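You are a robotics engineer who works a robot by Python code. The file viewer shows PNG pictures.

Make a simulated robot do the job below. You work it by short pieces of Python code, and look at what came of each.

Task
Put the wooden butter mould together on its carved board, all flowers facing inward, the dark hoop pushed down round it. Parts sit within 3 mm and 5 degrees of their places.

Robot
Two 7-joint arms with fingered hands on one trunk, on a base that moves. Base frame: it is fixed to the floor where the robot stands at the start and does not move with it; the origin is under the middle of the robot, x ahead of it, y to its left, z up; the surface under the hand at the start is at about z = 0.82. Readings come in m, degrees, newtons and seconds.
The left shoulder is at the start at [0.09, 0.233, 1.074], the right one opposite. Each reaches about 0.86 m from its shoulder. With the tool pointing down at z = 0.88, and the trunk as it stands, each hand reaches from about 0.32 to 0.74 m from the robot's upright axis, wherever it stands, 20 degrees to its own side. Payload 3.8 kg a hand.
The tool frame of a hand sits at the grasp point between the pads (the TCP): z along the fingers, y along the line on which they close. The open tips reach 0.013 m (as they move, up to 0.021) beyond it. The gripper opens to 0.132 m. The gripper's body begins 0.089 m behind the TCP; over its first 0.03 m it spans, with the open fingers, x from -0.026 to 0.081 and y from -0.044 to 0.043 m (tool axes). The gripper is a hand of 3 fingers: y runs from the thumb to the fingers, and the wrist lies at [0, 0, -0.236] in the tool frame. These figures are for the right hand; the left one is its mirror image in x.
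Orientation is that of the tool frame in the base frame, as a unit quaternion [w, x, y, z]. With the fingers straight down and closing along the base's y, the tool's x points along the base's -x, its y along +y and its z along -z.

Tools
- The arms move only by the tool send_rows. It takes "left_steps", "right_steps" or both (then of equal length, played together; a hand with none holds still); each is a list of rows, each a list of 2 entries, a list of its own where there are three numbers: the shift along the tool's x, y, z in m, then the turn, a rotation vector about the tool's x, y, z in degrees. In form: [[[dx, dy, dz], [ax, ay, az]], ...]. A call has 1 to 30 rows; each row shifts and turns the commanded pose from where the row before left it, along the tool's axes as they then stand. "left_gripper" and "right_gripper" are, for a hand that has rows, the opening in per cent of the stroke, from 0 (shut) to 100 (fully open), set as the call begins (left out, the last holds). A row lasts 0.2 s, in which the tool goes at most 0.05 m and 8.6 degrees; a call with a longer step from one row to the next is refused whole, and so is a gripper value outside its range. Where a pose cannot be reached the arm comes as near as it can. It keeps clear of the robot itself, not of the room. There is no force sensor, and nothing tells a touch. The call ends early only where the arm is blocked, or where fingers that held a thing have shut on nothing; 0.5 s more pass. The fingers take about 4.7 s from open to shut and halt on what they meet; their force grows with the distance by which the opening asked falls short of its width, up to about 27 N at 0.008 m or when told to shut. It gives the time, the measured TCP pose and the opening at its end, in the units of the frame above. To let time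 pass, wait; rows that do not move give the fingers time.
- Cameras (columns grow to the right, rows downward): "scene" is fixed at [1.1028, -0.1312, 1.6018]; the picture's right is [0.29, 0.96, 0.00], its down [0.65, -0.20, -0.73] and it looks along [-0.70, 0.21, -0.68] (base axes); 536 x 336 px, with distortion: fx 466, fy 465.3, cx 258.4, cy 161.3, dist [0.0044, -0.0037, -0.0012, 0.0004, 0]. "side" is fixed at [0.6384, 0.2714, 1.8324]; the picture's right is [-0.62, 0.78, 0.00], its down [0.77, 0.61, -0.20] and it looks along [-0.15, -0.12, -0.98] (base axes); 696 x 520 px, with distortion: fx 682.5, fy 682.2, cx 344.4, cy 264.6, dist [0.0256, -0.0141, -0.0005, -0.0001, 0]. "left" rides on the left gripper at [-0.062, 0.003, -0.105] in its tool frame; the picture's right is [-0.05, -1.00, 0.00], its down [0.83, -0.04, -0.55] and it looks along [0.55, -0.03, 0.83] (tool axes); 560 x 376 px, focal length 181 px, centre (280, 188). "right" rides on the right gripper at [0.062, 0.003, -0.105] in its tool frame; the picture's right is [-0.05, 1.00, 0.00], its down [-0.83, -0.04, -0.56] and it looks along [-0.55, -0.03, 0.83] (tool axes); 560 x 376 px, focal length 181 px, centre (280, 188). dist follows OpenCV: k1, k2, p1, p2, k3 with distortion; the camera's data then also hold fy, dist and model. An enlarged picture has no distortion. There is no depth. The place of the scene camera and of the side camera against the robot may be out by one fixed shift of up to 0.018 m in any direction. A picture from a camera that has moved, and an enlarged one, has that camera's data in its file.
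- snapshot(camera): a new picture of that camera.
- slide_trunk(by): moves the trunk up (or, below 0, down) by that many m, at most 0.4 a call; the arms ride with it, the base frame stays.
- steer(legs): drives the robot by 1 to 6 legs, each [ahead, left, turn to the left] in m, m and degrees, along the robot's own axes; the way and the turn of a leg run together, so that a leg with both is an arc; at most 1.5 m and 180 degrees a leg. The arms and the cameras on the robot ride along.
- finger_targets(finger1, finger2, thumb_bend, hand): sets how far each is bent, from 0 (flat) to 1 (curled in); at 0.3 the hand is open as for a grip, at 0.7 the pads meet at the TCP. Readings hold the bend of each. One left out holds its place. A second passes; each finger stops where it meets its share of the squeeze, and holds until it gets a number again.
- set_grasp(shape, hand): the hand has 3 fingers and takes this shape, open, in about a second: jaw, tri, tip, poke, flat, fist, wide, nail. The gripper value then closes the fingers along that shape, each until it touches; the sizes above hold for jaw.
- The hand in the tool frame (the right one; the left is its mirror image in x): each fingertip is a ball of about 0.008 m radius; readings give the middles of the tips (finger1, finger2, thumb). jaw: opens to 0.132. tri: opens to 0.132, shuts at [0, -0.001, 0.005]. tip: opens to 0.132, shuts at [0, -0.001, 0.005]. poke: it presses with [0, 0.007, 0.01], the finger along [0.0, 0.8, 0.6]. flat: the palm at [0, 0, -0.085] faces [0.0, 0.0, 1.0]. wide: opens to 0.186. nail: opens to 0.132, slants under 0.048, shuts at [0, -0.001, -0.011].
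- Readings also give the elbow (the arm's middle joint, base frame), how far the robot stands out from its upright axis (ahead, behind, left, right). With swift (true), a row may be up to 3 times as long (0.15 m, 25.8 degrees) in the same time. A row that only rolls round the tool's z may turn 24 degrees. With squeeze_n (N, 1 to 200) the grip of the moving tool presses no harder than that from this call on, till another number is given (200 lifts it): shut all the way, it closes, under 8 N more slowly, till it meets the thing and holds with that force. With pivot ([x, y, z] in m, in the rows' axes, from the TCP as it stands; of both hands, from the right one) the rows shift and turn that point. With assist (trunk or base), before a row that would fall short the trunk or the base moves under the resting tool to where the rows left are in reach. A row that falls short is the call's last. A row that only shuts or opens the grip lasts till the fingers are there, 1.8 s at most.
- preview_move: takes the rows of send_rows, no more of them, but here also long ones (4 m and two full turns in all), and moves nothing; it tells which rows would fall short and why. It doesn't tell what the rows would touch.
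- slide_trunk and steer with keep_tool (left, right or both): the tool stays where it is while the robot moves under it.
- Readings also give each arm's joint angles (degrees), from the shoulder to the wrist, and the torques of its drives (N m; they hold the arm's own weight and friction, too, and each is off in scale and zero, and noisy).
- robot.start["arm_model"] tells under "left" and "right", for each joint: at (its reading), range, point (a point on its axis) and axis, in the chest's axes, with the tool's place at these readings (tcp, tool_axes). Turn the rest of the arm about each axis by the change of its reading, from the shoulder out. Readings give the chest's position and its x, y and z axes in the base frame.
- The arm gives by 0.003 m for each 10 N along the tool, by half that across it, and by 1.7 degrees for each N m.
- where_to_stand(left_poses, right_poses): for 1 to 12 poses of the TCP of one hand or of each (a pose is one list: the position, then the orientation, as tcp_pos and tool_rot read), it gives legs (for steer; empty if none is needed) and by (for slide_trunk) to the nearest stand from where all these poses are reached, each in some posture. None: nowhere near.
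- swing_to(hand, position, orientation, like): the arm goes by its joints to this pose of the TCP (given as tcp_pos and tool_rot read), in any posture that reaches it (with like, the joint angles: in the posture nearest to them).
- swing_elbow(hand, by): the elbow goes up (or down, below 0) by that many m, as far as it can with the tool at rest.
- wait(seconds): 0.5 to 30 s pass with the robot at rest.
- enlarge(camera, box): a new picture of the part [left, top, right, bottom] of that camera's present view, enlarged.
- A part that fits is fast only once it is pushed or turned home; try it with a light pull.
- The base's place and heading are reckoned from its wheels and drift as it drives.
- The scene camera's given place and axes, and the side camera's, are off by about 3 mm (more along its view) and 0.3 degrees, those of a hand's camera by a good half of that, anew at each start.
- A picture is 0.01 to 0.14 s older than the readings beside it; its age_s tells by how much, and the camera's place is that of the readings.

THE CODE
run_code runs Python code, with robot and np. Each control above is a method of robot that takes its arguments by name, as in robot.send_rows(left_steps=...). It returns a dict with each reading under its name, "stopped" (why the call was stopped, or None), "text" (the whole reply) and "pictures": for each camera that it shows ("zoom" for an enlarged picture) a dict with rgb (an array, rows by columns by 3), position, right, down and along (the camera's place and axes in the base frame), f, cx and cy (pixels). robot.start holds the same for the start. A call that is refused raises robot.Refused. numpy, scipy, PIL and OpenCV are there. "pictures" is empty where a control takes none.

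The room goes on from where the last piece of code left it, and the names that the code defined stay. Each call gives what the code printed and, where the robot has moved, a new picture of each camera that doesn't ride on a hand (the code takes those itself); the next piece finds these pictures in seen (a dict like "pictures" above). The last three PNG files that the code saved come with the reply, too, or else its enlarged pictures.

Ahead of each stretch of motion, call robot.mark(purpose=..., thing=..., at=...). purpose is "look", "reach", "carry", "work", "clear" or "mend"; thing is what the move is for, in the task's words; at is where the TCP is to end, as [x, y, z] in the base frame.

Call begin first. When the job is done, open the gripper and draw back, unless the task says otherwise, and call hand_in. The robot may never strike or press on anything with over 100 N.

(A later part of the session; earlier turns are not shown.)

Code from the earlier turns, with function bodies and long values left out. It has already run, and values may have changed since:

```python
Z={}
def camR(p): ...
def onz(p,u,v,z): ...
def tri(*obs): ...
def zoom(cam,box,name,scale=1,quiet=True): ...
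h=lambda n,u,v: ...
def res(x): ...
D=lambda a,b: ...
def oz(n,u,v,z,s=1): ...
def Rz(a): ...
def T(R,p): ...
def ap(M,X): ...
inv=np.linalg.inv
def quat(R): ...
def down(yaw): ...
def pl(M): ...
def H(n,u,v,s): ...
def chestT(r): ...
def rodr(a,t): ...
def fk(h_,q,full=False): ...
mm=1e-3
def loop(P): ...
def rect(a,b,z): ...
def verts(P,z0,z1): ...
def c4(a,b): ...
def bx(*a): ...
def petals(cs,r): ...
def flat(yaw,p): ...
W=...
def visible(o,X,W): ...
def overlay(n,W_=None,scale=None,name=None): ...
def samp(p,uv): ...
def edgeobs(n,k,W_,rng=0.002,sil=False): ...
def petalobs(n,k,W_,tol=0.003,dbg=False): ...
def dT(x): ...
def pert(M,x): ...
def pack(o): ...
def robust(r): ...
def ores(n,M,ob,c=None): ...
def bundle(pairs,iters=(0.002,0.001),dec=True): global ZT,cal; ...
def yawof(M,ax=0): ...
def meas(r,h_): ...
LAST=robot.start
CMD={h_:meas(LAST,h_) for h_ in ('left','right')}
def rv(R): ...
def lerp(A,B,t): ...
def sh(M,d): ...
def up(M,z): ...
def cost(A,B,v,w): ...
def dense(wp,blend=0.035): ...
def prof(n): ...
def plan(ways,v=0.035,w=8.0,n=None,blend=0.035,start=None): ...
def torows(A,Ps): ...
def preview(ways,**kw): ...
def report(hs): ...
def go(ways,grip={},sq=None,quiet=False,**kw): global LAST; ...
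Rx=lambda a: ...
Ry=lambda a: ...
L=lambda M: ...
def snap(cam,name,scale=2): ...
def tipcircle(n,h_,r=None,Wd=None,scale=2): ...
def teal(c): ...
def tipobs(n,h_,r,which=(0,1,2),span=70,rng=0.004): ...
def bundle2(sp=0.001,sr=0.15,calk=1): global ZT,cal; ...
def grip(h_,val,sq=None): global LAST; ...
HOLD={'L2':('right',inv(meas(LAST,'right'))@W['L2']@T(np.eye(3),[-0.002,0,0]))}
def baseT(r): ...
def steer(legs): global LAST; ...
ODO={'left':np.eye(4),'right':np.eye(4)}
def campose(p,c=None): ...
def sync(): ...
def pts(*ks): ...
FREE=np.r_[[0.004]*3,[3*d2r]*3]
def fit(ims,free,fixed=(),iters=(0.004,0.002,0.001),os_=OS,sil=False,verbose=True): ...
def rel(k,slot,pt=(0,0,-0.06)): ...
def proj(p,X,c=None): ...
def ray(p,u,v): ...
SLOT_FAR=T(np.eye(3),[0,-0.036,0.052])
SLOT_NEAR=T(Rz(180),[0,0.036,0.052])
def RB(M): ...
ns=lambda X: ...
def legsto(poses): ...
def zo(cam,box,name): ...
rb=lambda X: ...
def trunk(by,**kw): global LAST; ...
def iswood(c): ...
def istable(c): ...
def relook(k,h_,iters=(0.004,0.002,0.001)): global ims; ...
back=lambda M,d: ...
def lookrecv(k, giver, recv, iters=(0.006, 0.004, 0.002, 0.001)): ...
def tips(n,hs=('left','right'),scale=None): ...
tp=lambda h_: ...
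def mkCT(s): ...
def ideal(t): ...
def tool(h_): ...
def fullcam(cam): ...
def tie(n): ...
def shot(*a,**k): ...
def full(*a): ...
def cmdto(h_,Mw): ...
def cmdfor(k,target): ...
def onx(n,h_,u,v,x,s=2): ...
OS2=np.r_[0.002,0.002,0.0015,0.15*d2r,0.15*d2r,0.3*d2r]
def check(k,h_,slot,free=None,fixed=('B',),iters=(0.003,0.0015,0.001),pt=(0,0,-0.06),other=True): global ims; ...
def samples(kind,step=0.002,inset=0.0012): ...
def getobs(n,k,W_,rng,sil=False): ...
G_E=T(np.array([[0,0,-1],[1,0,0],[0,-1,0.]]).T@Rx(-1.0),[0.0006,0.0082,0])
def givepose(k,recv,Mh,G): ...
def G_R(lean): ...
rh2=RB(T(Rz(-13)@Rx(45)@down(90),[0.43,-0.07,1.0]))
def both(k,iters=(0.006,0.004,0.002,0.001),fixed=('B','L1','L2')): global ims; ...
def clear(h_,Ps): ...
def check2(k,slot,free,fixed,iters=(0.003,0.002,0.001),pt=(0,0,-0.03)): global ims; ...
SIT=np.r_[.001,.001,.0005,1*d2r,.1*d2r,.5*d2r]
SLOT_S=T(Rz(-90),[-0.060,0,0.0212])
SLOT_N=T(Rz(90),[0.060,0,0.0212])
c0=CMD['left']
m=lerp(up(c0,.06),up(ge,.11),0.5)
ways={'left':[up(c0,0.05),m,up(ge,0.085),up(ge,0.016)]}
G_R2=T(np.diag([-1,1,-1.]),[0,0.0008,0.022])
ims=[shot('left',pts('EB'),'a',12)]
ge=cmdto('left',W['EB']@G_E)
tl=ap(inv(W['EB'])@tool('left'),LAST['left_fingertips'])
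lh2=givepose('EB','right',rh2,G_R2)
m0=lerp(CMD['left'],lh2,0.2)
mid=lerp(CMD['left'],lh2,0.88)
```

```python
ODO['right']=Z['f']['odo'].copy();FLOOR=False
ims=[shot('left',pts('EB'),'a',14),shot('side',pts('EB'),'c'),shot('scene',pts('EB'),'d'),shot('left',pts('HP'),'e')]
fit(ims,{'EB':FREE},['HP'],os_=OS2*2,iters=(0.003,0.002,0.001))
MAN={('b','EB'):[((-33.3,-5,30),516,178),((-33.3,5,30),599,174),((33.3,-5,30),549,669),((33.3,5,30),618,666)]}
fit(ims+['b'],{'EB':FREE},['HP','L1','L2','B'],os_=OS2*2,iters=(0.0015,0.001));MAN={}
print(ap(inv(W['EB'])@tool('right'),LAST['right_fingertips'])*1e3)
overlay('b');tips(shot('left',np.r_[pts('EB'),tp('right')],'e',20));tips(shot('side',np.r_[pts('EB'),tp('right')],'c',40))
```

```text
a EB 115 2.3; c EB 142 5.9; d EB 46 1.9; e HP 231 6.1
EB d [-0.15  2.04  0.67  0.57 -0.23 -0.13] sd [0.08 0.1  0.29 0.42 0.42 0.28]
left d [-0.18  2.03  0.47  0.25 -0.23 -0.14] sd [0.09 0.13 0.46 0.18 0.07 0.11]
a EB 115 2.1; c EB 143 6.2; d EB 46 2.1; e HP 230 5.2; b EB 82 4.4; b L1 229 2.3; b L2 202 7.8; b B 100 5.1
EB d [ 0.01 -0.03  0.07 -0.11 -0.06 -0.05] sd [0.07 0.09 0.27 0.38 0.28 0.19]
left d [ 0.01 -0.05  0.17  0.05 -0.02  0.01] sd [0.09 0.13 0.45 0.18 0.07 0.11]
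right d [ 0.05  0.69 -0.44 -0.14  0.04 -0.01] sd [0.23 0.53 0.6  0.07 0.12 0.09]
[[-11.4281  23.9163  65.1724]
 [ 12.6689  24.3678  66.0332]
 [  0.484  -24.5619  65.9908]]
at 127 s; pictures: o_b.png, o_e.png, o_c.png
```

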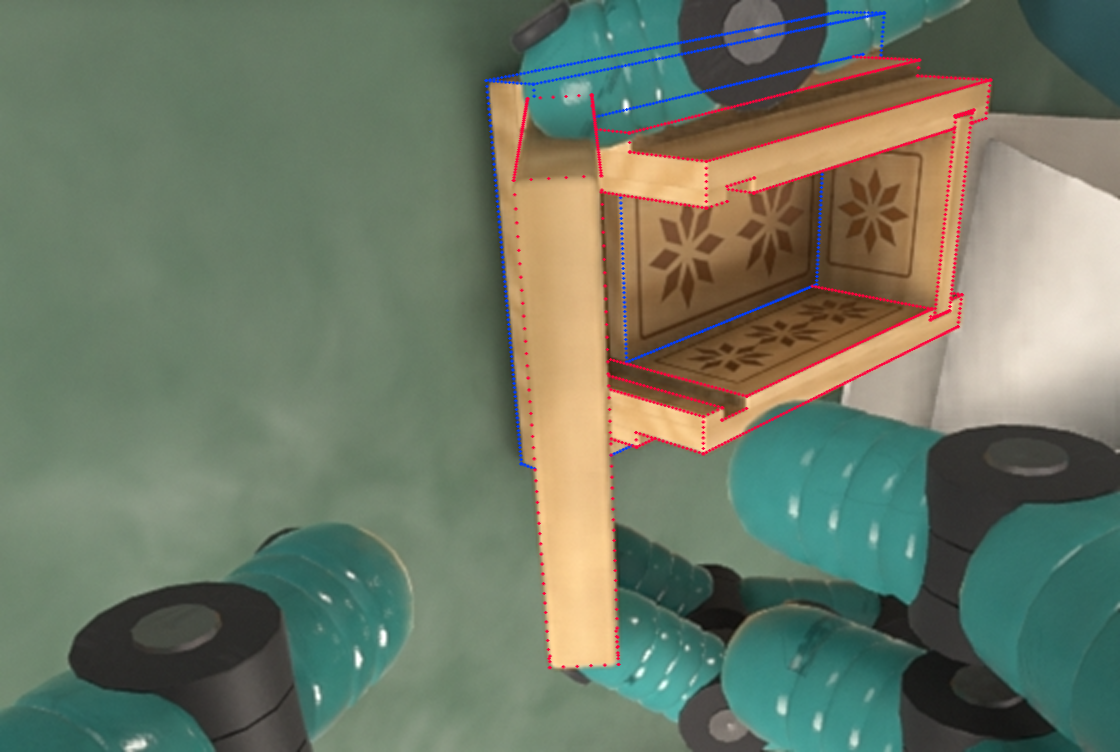

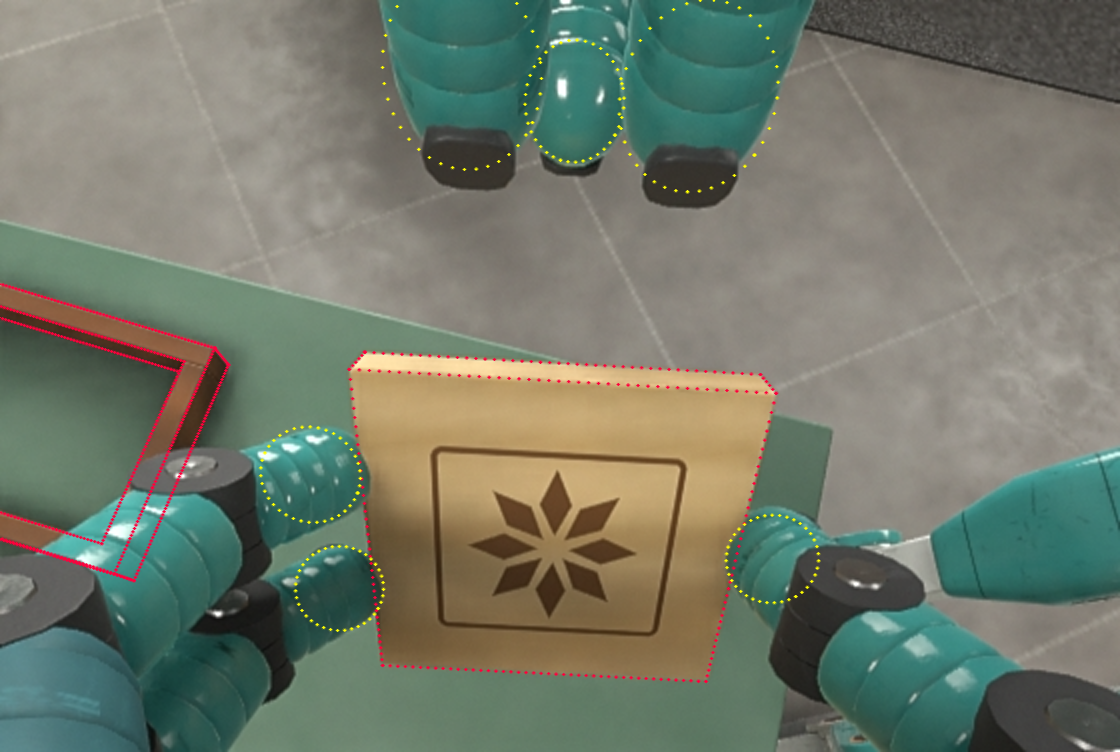

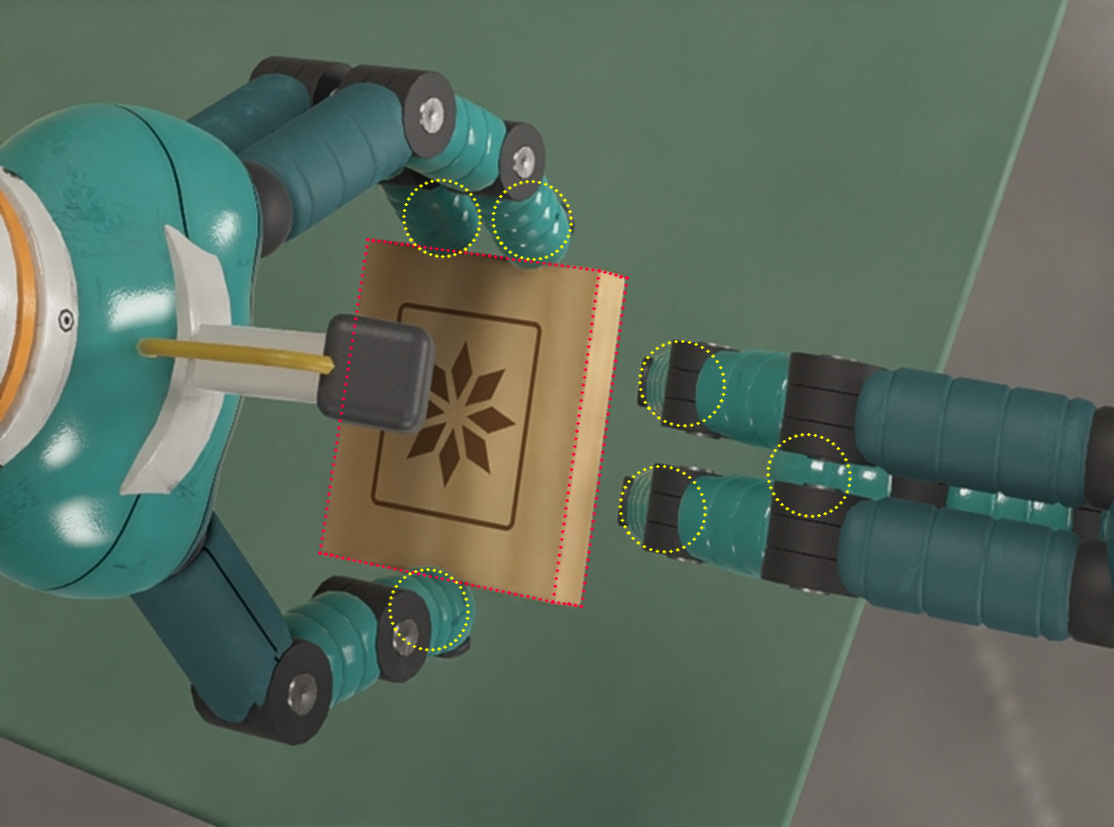

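```python
G_R2[:3,3]=[0,0.001,0.022]
robot.mark(purpose='reach',thing='second end piece of the butter mould',at=L(rh2))
go({'right':[cmdto('right',W['EB']@G_R2)]},grip={'right':18},v=0.015)
def hv(k,recv):
    global ims
    ims=[shot('left',pts(k),'a',14),shot('right',pts(k),'b',20),shot('side',pts(k),'c'),shot('scene',pts(k),'d'),shot('left',pts('HP'),'e')]
    fit(ims,{k:FREE},['HP','L1','L2','B'],os_=OS2*2,iters=(0.002,0.0015,0.001))
    tl=ap(inv(W[k])@tool(recv),LAST[recv+'_fingertips']);print(tl*1e3);return (tl[:2,1].mean()+tl[2,1])/2
off=hv('EB','right');print(off)
if -0.0007<off<0.0025:
    grip('right',0,15);hv('EB','right')
overlay('b');tips('a')
```

```text
6 rows
t 128.7 stopped None chest [0.891, 0.6156, 1.0929]
right [0.5494 0.4033 1.0029] err mm [-1.0587 -0.9318  1.4653] deg [-0.31 -0.35 -0.24] w 0.0233 
  tips [[0.0118, 0.0196, 0.006], [-0.0114, 0.0202, 0.0046], [0.0004, -0.0209, 0.0041]] q [89.6, 81.0, -45.8, 128.4, 106.9, -54.5, -7.6] 
  tau [7.37, 3.42, 7.56, -1.3, -0.13, 0.53, -0.03] elbow [0.3858, 0.8303, 1.1159]
a EB 72 1.9; b EB 81 3.5; b HP 29 1.7; b L1 125 2.4; b L2 96 1.9; b B 51 4.0; c EB 108 4.5; d EB 45 1.3; e HP 226 5.3
EB d [-0.13 -0.22  0.11  0.61  0.29  0.1 ] sd [0.16 0.21 0.33 0.47 0.36 0.26]
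left d [-0.13 -0.18 -0.03  0.11  0.04  0.03] sd [0.18 0.24 0.49 0.19 0.07 0.12]
right d [ 0.44 -0.59  0.   -0.19 -0.11 -0.02] sd [0.39 0.46 0.49 0.12 0.12 0.11]
[[-12.1216  20.7954  15.8044]
 [ 11.0765  21.3502  17.2539]
 [ -0.7645 -19.7407  17.0912]]
0.0006660277856836601
t 130.0 stopped None chest [0.891, 0.6155, 1.0929]
right [0.5495 0.403  1.003 ] err mm [-0.9587 -1.2318  1.5653] deg [-0.31 -0.35 -0.24] w 0.006 
  tips [[0.0124, 0.0104, 0.0069], [-0.0122, 0.0097, 0.0047], [0.0004, -0.0118, 0.0034]] q [89.7, 80.9, -45.8, 128.4, 106.9, -54.5, -7.5] 
  tau [6.75, 3.76, 7.92, -0.99, -0.07, 0.5, -0.07] elbow [0.3858, 0.8303, 1.1159]
a EB 88 3.4; b EB 84 2.3; b L1 133 3.1; b L2 47 6.7; b B 44 7.2; c EB 103 4.1; d EB 46 0.7; e HP 226 5.1
EB d [-0.33  0.44  0.03  0.31  0.49  0.04] sd [0.16 0.22 0.33 0.44 0.34 0.24]
left d [-0.26  0.29  0.03  0.07  0.03  0.  ] sd [0.18 0.24 0.48 0.19 0.07 0.12]
right d [ 0.2   0.23  0.73 -0.14  0.13  0.1 ] sd [0.42 0.81 0.84 0.11 0.17 0.14]
[[-13.0422  12.2892  15.1025]
 [ 11.5571  11.496   17.2788]
 [ -1.0756 -10.0108  18.0354]]
at 130 s; pictures: scene, side, o_b.png, o_a.png
```

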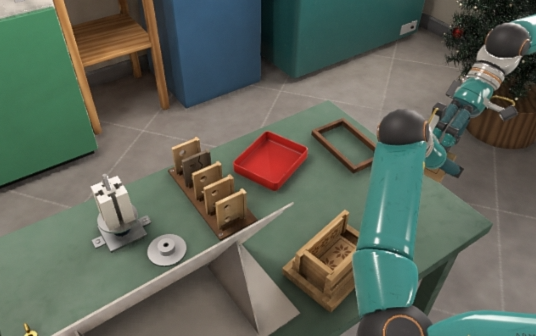

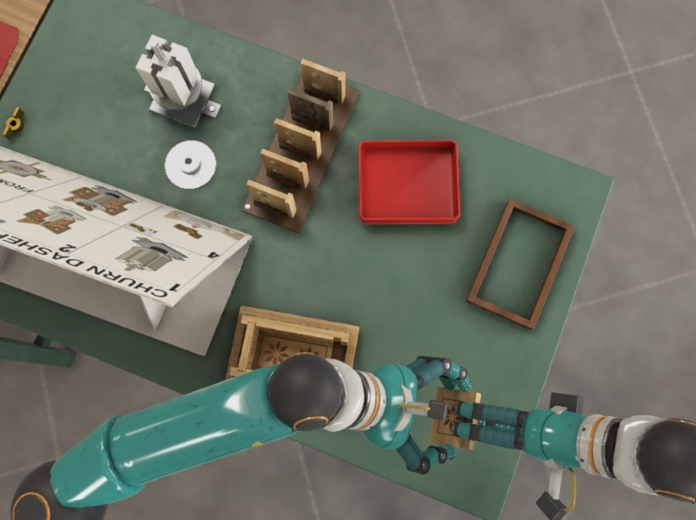

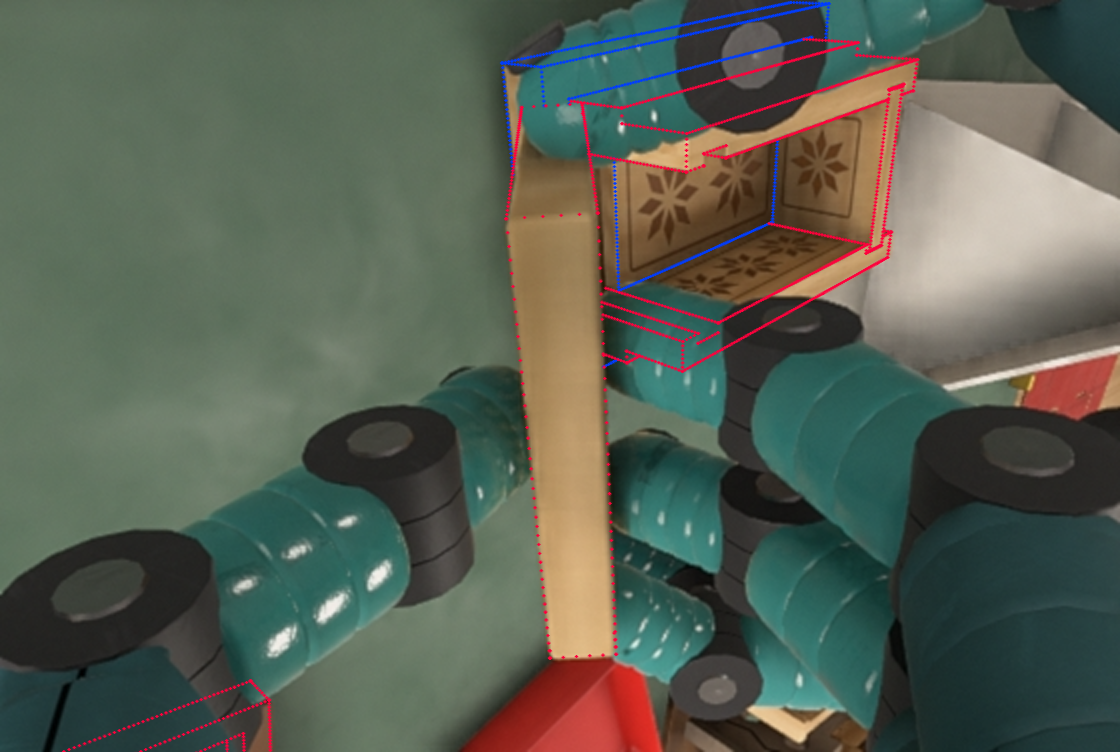

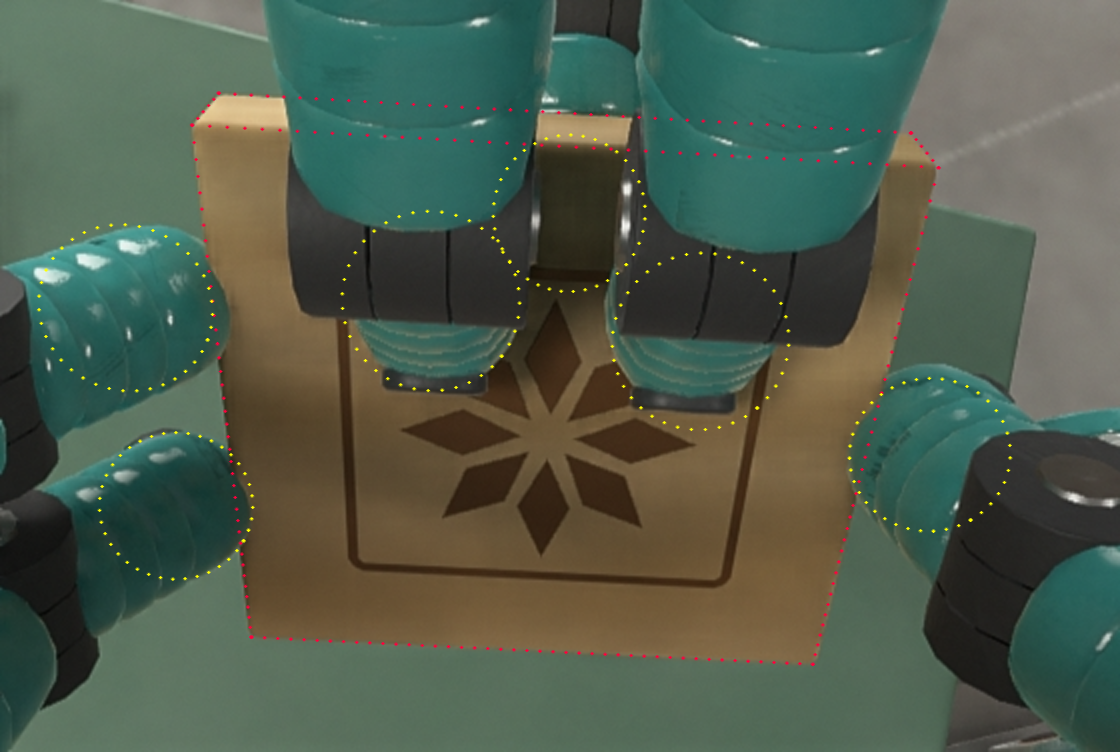

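```python
HOLD['EB']=('right',inv(tool('right'))@W['EB'])
lp=RB(T(down(-13),[0.305,0.215,0.985]))
ways={'left':[back(CMD['left'],0.06),lp]};preview(ways)
robot.mark(purpose='clear',thing='second end piece, now in the right hand',at=L(lp))
grip('left',62)
go(ways,blend=0.025)
ims=[shot('right',pts('EB'),'b',20),shot('side',pts('EB'),'c'),shot('scene',pts('EB'),'d')]
fit(ims,{'EB':FREE},['L1','L2','B'],os_=OS2*2,iters=(0.0025,0.0015,0.001));print(HOLD['EB'][1])
overlay('c');overlay('b')
X=pts('B','L1','L2');ims=[shot('scene',X,'a',4),shot('side',X,'b',4),shot('left',X,'d')]
fit(ims,{'L1':SIT,'L2':SIT,'EA':FREE},['B'],os_=OS2*2,iters=(0.003,0.002,0.001));rel('L1',SLOT_FAR);rel('L2',SLOT_NEAR);rel('EA',SLOT_S,(0,0,-.03))
overlay('d')
```

```text
8 rows: every row is in reach
left fingertips at the last pose, as now bent (base frame): [[0.792, 0.265, 0.979], [0.804, 0.244, 0.979], [0.868, 0.293, 0.98]]
t 131.3 stopped None chest [0.891, 0.6155, 1.0929]
left [0.5595 0.3837 0.9928] err mm [-0.8606 -1.3106 -0.288 ] deg [ 0.35 -0.07  0.  ] w 0.0813 
  tips [[-0.0118, 0.049, 0.0055], [0.0118, 0.0484, 0.0054], [-0.0002, -0.0494, 0.0042]] q [97.1, 52.6, -50.2, 107.3, -69.7, 66.9, -118.9] 
  tau [14.64, 5.16, 5.99, 0.16, 0.32, -0.61, 0.1] elbow [0.898, 0.1096, 1.0714]
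12 rows
t 134.1 stopped None chest [0.8932, 0.6159, 1.0946]
left [0.8327 0.2728 0.9837] err mm [-0.7999 -0.6775 -1.3   ] deg [ 0.22  0.14 -0.04] w 0.0819 
  tips [[-0.0118, 0.049, 0.0055], [0.012, 0.0488, 0.0041], [-0.0002, -0.0494, 0.0042]] q [102.2, 87.4, -46.0, 141.9, -62.9, 97.2, -110.0] 
  tau [8.31, 3.59, 3.7, -2.3, 0.12, 0.08, 0.13] elbow [1.0702, 0.0957, 1.1694]
b EB 129 3.3; b L1 260 2.0; b L2 52 10.3; b B 108 2.7; c EB 129 4.9; d EB 83 4.1
EB d [-0.36  0.49  0.23  1.29  1.06 -0.08] sd [0.08 0.07 0.14 0.49 0.34 0.3 ]
right d [-0.07 -0.47 -0.13  0.1   0.04  0.01] sd [0.4  0.78 0.8  0.1  0.17 0.13]
[[-1.      0.0043  0.0056 -0.0005]
 [ 0.0046  0.9986  0.052  -0.0026]
 [-0.0054  0.052  -0.9986  0.0207]
 [ 0.      0.      0.      1.    ]]
a L1 260 2.1; a L2 289 3.8; a EA 83 2.4; a B 215 4.9; b L1 338 1.6; b L2 312 1.5; b EA 96 2.9; b B 307 7.3; d L1 233 1.5; d L2 134 9.0; d EA 87 2.4; d B 86 4.0
L1 d [ 0.05  0.04  0.11 -0.25 -0.01  0.06] sd [0.23 0.29 0.37 0.42 0.1  0.19]
L2 d [ 0.01 -0.09 -0.08 -0.44 -0.01  0.02] sd [0.18 0.16 0.25 0.25 0.1  0.17]
EA d [ 0.51 -0.39  0.54  0.47  0.74  0.46] sd [0.31 0.32 0.44 0.62 0.61 0.66]
left d [ 1.61 -1.16  0.52 -0.1   0.03 -0.02] sd [0.78 1.16 1.01 0.23 0.2  0.22]
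L1 vs place (board axes): origin [-0.06 -0.16  0.86] foot [-0.25 -0.11  0.86] rot [0.05 0.19 0.08]
L2 vs place (board axes): origin [0.71 0.02 0.15] foot [0.47 0.14 0.15] rot [ 0.11  0.23 -0.09]
EA vs place (board axes): origin [-0.7  -0.13  1.57] foot [-1.07  0.41  1.57] rot [ 1.01  0.72 -0.5 ]
at 134 s; pictures: scene, side, o_c.png, o_b.png, o_d.png
```

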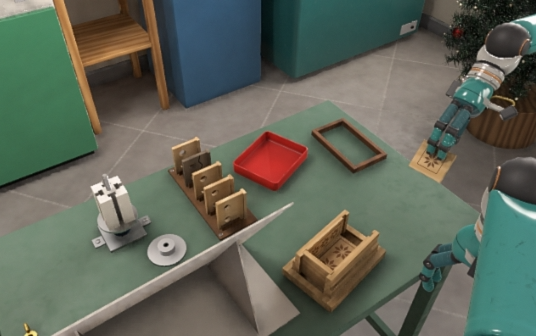

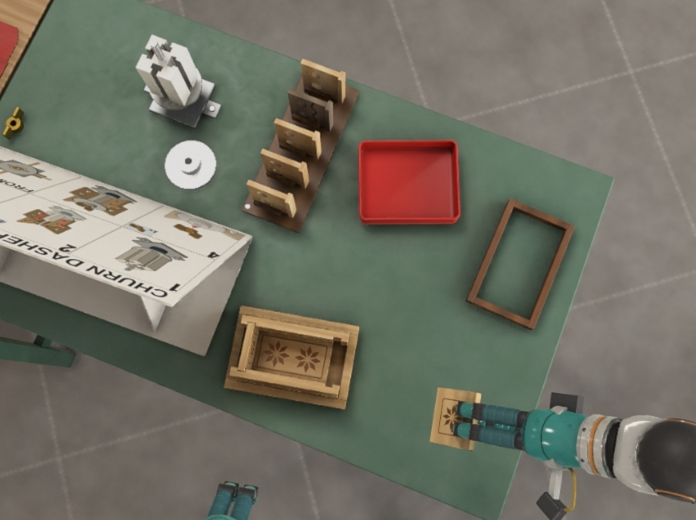

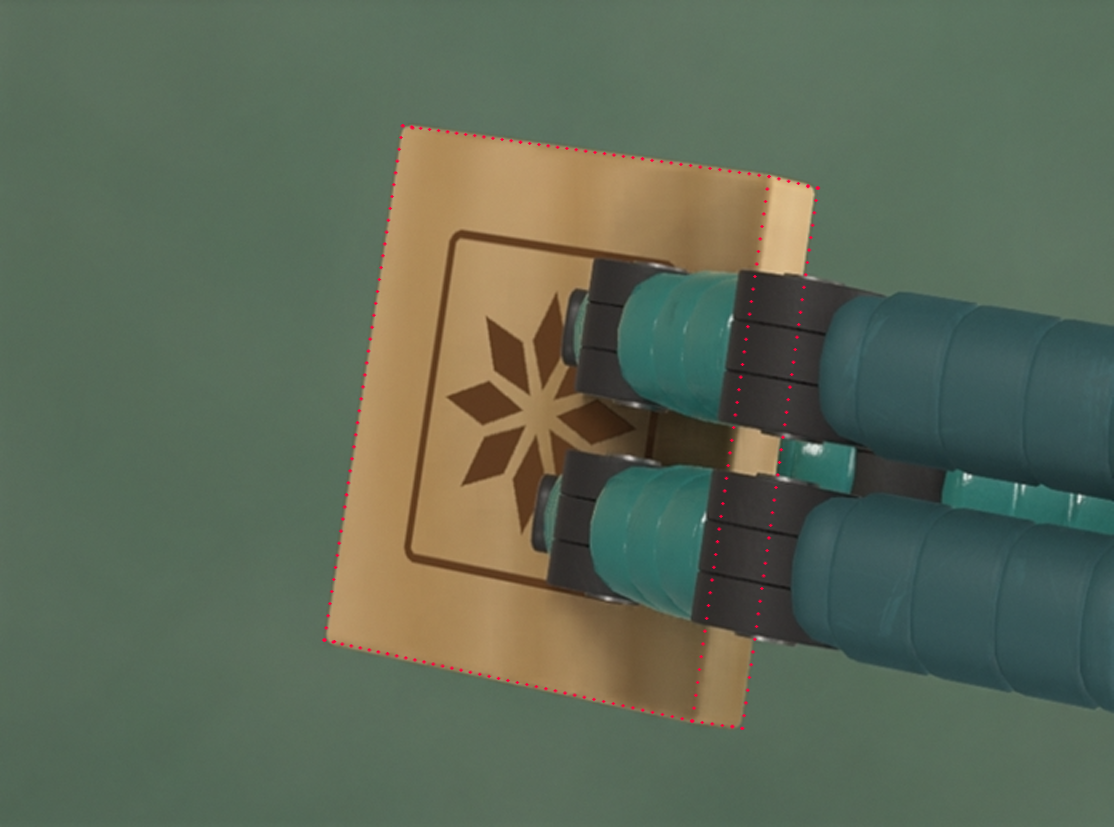

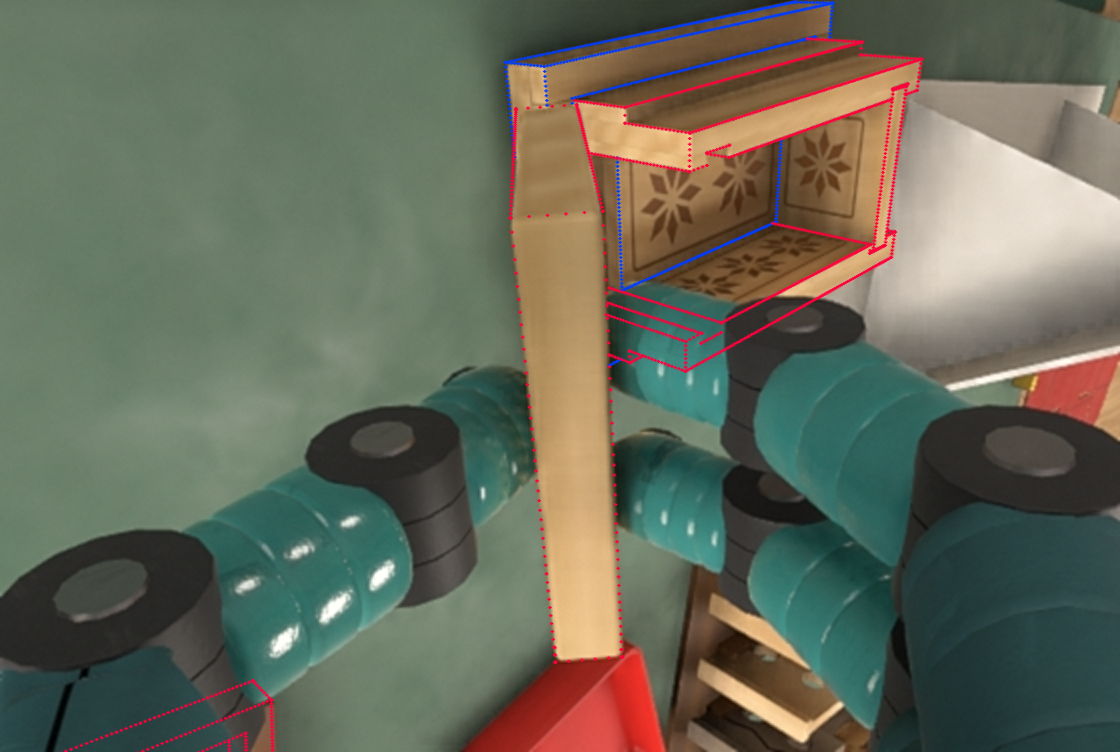

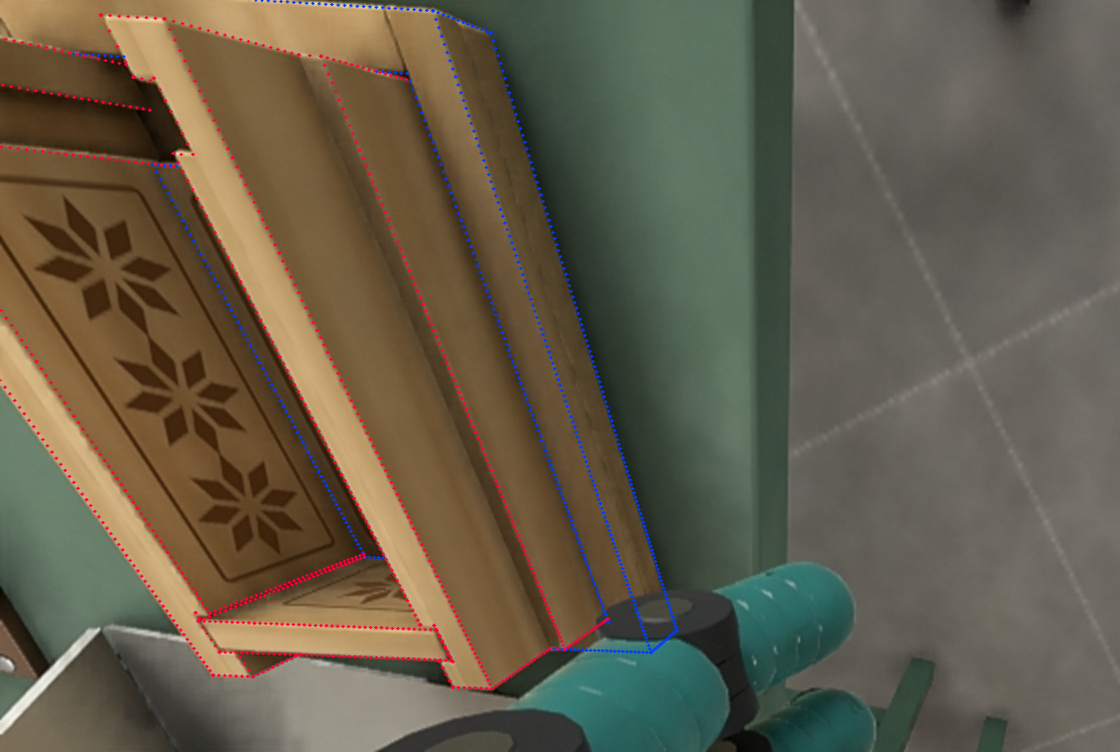

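```python
for S_ in (SLOT_FAR,SLOT_NEAR): S_[2,3]=0.0518
for S_ in (SLOT_S,SLOT_N): S_[2,3]=0.0218
tg=W['B']@T(Rz(89.4),[0.0604,0,0.0218])
c=cmdfor('EB',up(tg,0.068));ways={'right':[up(c,0.03),c]}
preview({'right':ways['right']+[cmdfor('EB',tg)]})
robot.mark(purpose='carry',thing='second end piece of the butter mould',at=L(cmdfor('EB',tg)))
go(ways,v=0.028,blend=0.03);sync()
check2('EB',SLOT_N,{'EB':FREE,'L1':SIT,'L2':SIT},['B'],iters=(0.0025,0.0015,0.001));print(HOLD['EB'][1])
overlay('a');overlay('c');overlay('e')
```

```text
7 rows: every row is in reach
right fingertips at the last pose, as now bent (base frame): [[0.61, 0.225, 0.875], [0.589, 0.214, 0.876], [0.589, 0.239, 0.876]]
10 rows
t 136.6 stopped None chest [0.8918, 0.6164, 1.0916]
right [0.5956 0.2282 0.9483] err mm [ 0.6368 -1.1452 -0.0134] deg [-0.22 -0.28 -0.15] w 0.0046 
  tips [[0.0124, 0.0104, 0.0069], [-0.0122, 0.0097, 0.0047], [0.0004, -0.0118, 0.0034]] q [122.7, 25.4, -72.6, 71.3, 97.8, -92.3, -3.0] 
  tau [12.06, 3.45, 7.89, -0.91, -0.17, 0.22, -0.12] elbow [0.4899, 0.5189, 1.153]
a EB 109 5.4; a L1 244 2.6; a L2 235 8.0; a B 223 5.2; b L1 255 1.9; b L2 120 1.9; b B 176 7.7; c EB 25 3.3; c L1 124 3.2; c L2 25 4.3; c B 62 5.3; d EB 22 2.6; d L1 222 1.8; d L2 123 8.8; d B 84 4.1; e EB 107 3.8; e L1 145 3.4; e L2 55 5.1; e B 79 5.9; f EB 76 3.6; f L1 251 2.2; f L2 80 6.0; f B 191 6.5
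EB d [ 1.27 -0.34 -1.26 -0.41 -2.32 -0.41] sd [0.37 0.26 0.51 0.44 0.51 0.39]
L1 d [-0.04  0.01 -0.17 -0.03 -0.   -0.05] sd [0.18 0.21 0.3  0.3  0.1  0.14]
L2 d [-0.03  0.03 -0.2   0.12  0.   -0.16] sd [0.12 0.13 0.16 0.22 0.09 0.16]
left d [-0.65  0.04 -0.49 -0.05 -0.08  0.01] sd [0.6  0.8  0.82 0.18 0.17 0.14]
right d [ 0.24 -0.14 -1.44  0.06 -0.03 -0.19] sd [0.33 0.31 0.35 0.17 0.16 0.08]
EB vs place (board axes): origin [-0.51 -0.95 66.74] foot [-1.28 -1.91 66.76] rot [-1.85  1.46 -1.01]
L1 vs place (board axes): origin [-0.03 -0.14  0.09] foot [-0.26 -0.07  0.09] rot [0.07 0.22 0.03]
L2 vs place (board axes): origin [ 0.75  0.03 -0.65] foot [ 0.63  0.09 -0.65] rot [ 0.06  0.12 -0.24]
[[-0.9997  0.0001 -0.026   0.0003]
 [-0.0005  0.9997  0.0261 -0.002 ]
 [ 0.026   0.0261 -0.9993  0.0206]
 [ 0.      0.      0.      1.    ]]
at 137 s; pictures: scene, side, o_a.png, o_c.png, o_e.png
```

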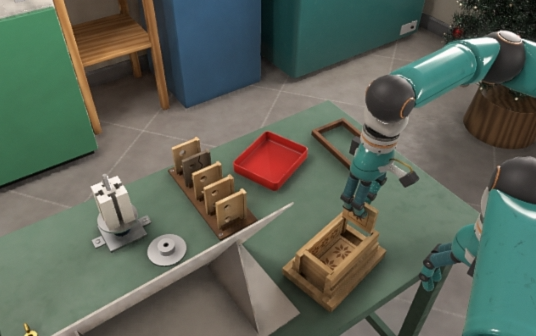

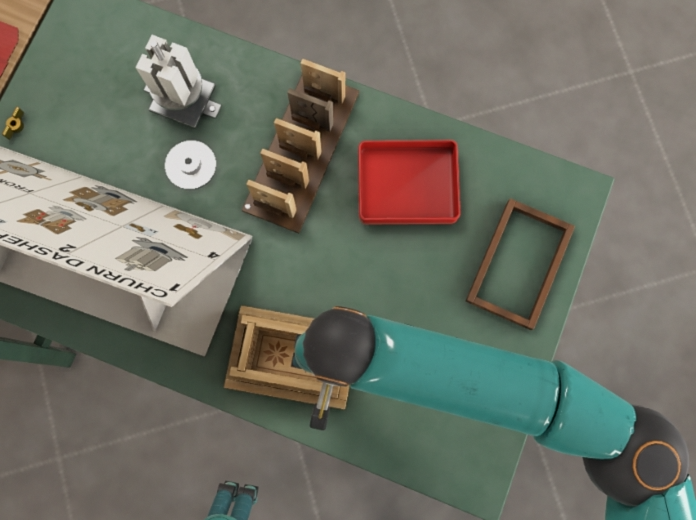

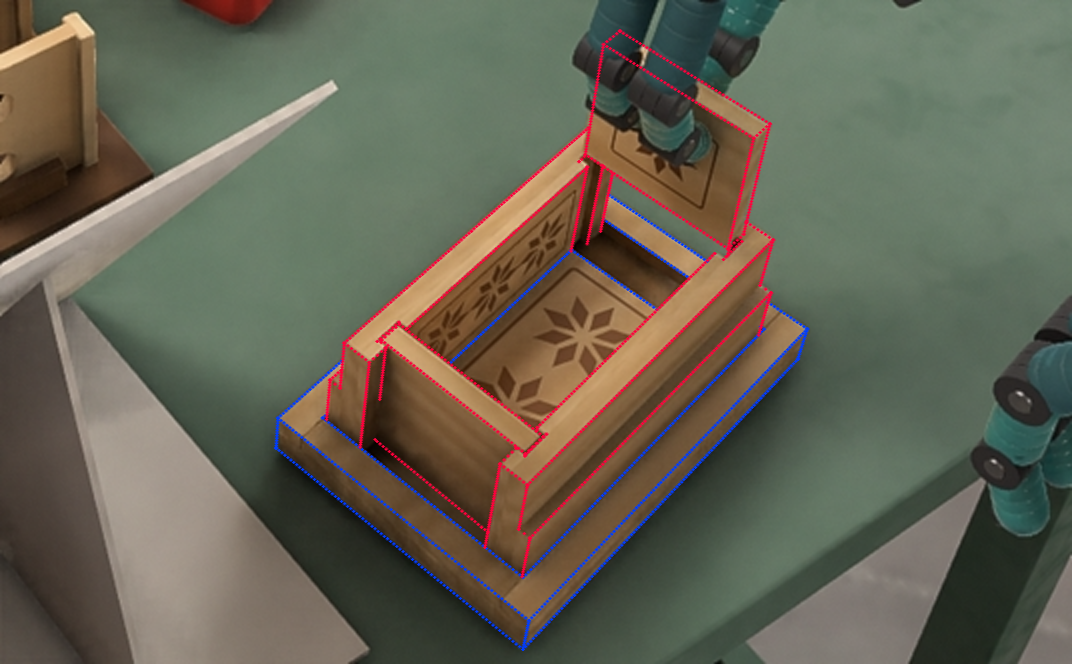

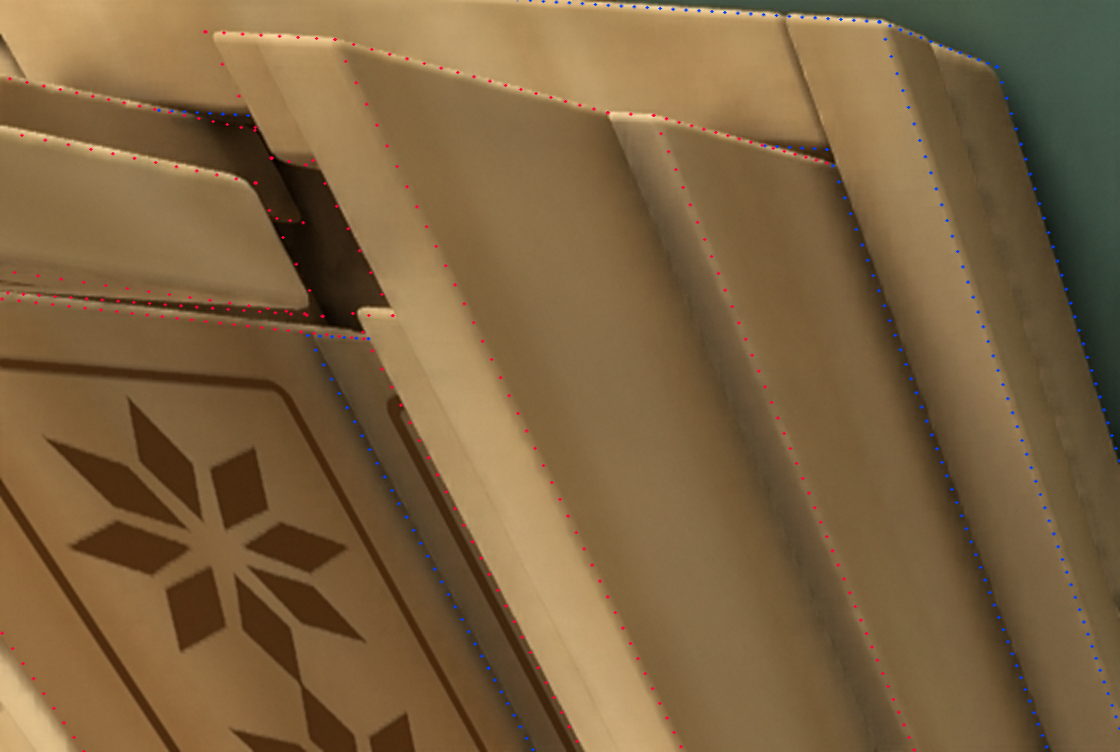

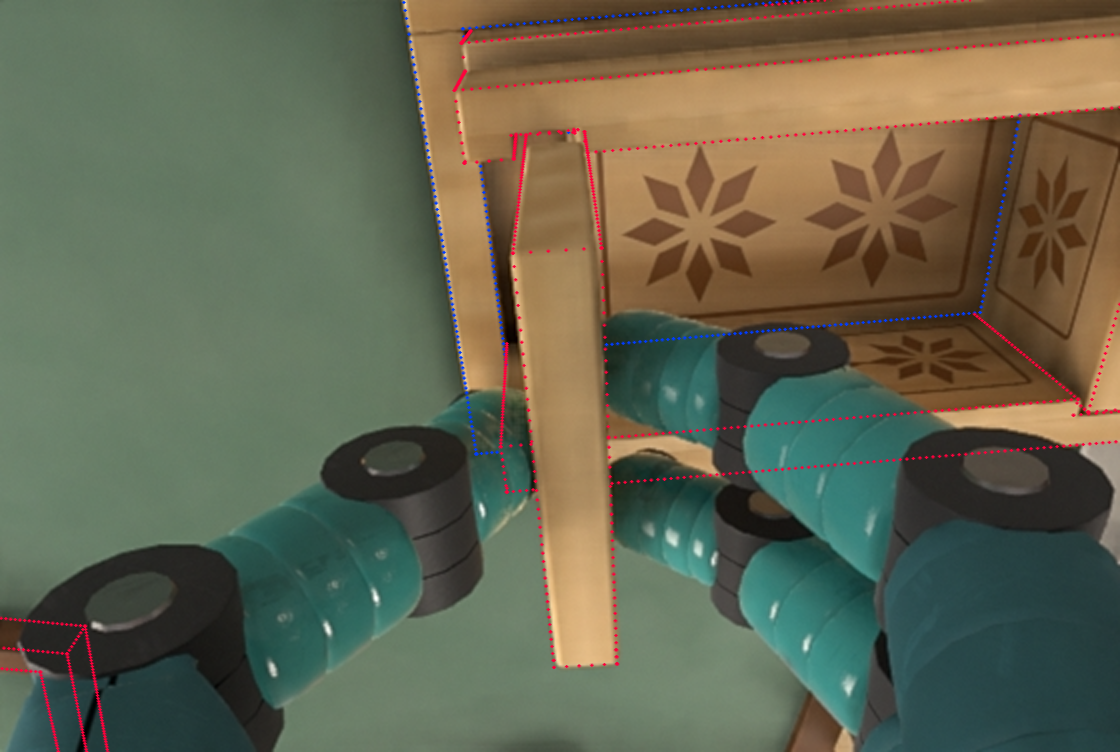

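```python
cn=ap(W['EB'],np.array([[33,-5,-30],[33,5,-30],[-33,-5,-30],[-33,5,-30],[-33,5,30],[-33,-5,30]])*mm)
def raw(n): overlay(n,{})
raw(shot('right',cn[2:],'g'));raw(shot('scene',pts('EB'),'h'));raw('c')
print(proj(Z['g'],cn[2:])*2,proj(Z['h'],cn)*2,proj(Z['c'],cn[2:4])*2)
```

```text
[[490.4856 238.0651]
 [640.2424 228.9406]
 [684.0963 529.3652]
 [456.9537 543.0018]] [[383.0091 345.1397]
 [348.1066 374.5454]
 [693.7874 548.2657]
 [659.3263 580.0796]
 [715.7302 336.8966]
 [751.4238 305.1329]] [[251.5066 181.6434]
 [318.5318 315.1252]]
at 137 s; pictures: o_g.png, o_h.png, o_c.png
```

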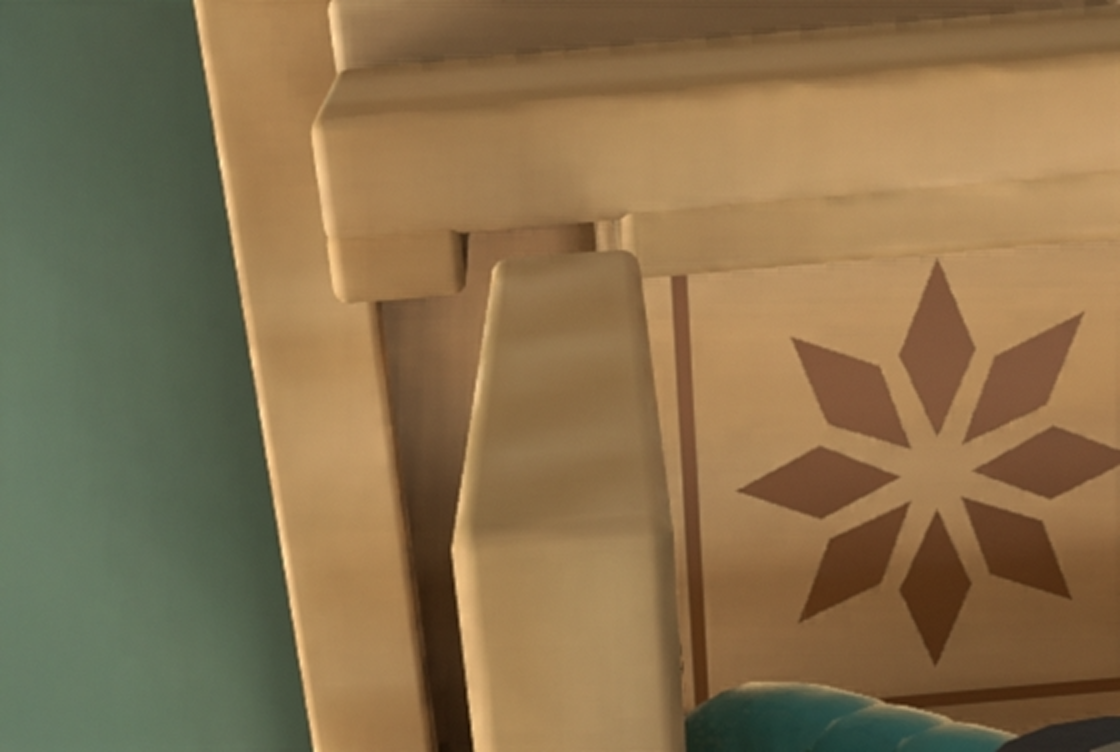

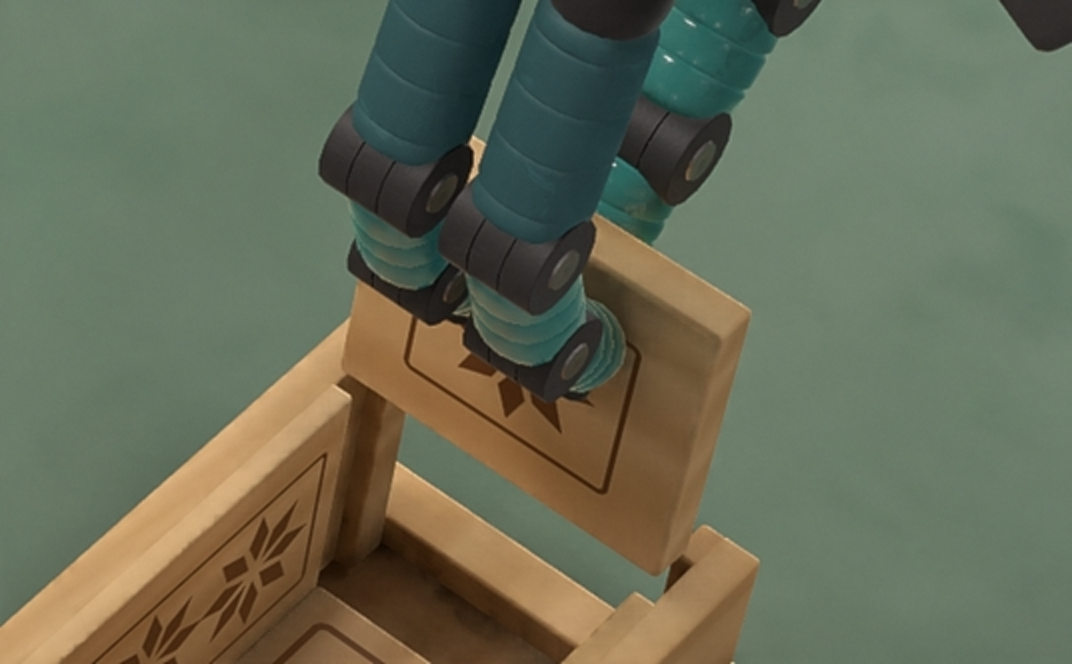

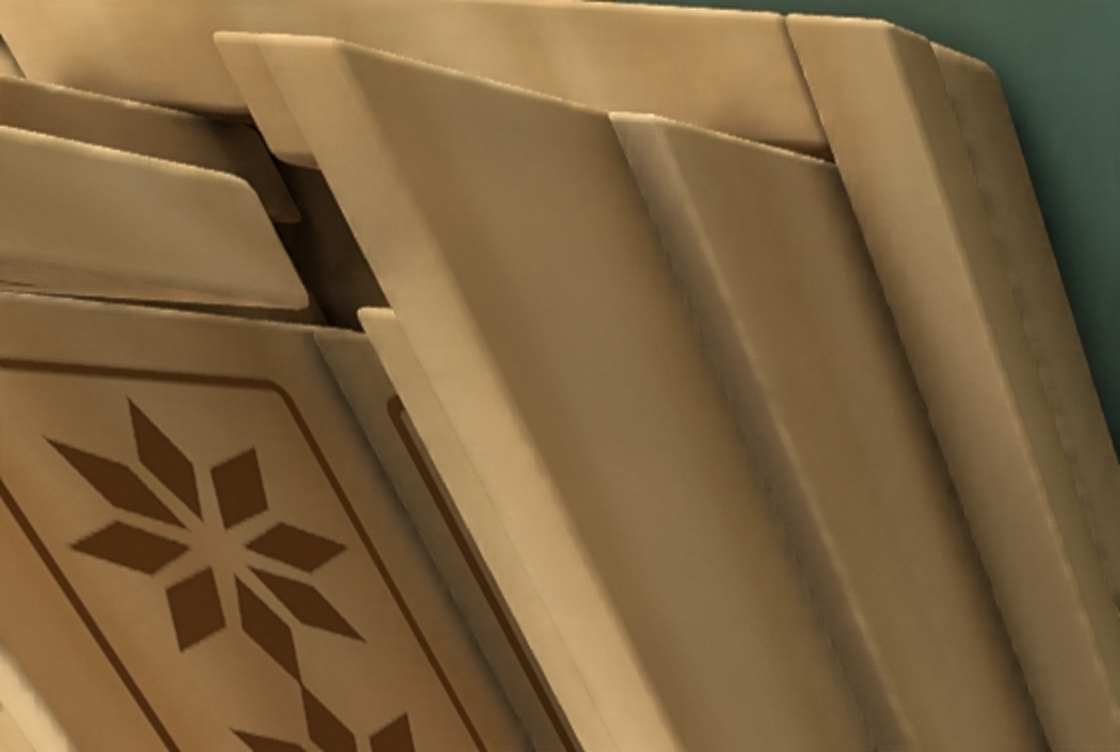

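```python
MAN={('g','EB'):[((-33.3,-5,-30),494,259),((-33.3,5,-30),637,249)],('h','EB'):[((33.3,5,-30),341,371),((-33.3,5,-30),657,578),((-33.3,-5,30),752,309)],('c','EB'):[((-33.3,-5,-30),247,177),((-33.3,5,-30),312,309)],
 ('g','L1'):[((66,2,0),455,232),((54,2,0),630,217),((75,6,0),336,304)]}
ims=['a','b','c','d','e','f','g','h']
fit(ims,{'EB':FREE,'L1':SIT},['B','L2'],os_=OS2*2,iters=(0.001,0.0007));rel('EB',SLOT_N,(0,0,-.03));MAN={}
fit(ims,{'EB':FREE,'L1':SIT},['B','L2'],os_=OS2*2,iters=(0.0007,0.0007));rel('EB',SLOT_N,(0,0,-.03));rel('L1',SLOT_FAR);print(HOLD['EB'][1])
overlay('g');overlay('h');overlay('c')
```

```text
a EB 99 2.1; a L1 251 2.3; a B 223 5.2; a L2 235 8.0; b L1 254 1.4; b B 168 7.4; b L2 118 1.8; c EB 27 2.1; c L1 112 2.6; c B 60 5.0; c L2 23 2.8; d EB 21 1.6; d L1 220 1.8; d B 82 3.7; d L2 122 8.8; e EB 108 4.7; e L1 161 3.6; e B 79 6.0; e L2 54 5.1; f EB 76 1.2; f L1 266 2.4; f B 191 6.9; f L2 80 5.9; g EB 60 3.2; g L1 112 3.7; g B 37 2.3; h EB 120 4.6; h L1 77 3.5; h B 31 0.7; h L2 108 13.9
EB d [-0.96 -0.21 -0.38 -0.76  1.07  0.38] sd [0.21 0.18 0.31 0.24 0.25 0.28]
L1 d [ 0.11 -0.03  0.11  0.09  0.02 -0.03] sd [0.13 0.15 0.24 0.24 0.1  0.11]
left d [ 0.17 -0.11 -0.07 -0.    0.03 -0.04] sd [0.44 0.66 0.71 0.14 0.12 0.11]
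right d [-0.12  0.34 -0.07 -0.15 -0.06  0.04] sd [0.21 0.21 0.22 0.12 0.1  0.06]
EB vs place (board axes): origin [-0.23 -0.   66.36] foot [-1.08 -0.29 66.37] rot [-0.56  1.62 -0.61]
a EB 100 2.0; a L1 252 2.2; a B 223 5.2; a L2 235 8.0; b L1 258 1.5; b B 168 7.4; b L2 118 1.8; c EB 23 1.2; c L1 111 2.5; c B 61 5.3; c L2 22 2.7; d EB 19 1.4; d L1 221 1.7; d B 83 3.9; d L2 122 8.8; e EB 111 3.7; e L1 162 3.5; e B 81 5.9; e L2 53 4.9; f EB 74 1.1; f L1 268 2.4; f B 192 6.8; f L2 80 5.8; g EB 55 1.2; g L1 104 2.6; g B 37 2.1; h EB 110 2.7; h L1 76 2.5; h B 31 0.7; h L2 108 13.9
EB d [ 0.04  0.09 -0.15  0.01  0.   -0.11] sd [0.25 0.19 0.37 0.32 0.35 0.32]
L1 d [-0.08  0.05  0.04 -0.05  0.01  0.05] sd [0.14 0.18 0.25 0.26 0.1  0.12]
left d [-0.36  0.23  0.3  -0.   -0.09  0.06] sd [0.5  0.72 0.76 0.15 0.14 0.13]
right d [ 0.04  0.01 -0.03 -0.01  0.02 -0.01] sd [0.24 0.24 0.23 0.14 0.11 0.06]
EB vs place (board axes): origin [-0.17 -0.08 66.21] foot [-1.01 -0.36 66.22] rot [-0.56  1.61 -0.72]
L1 vs place (board axes): origin [-0.03 -0.18  0.24] foot [-0.21 -0.1   0.24] rot [0.07 0.17 0.05]
[[-1.      0.0049 -0.0043 -0.0006]
 [ 0.0047  0.9996  0.0262 -0.002 ]
 [ 0.0044  0.0261 -0.9996  0.021 ]
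 [ 0.      0.      0.      1.    ]]
at 137 s; pictures: o_g.png, o_h.png, o_c.png
```

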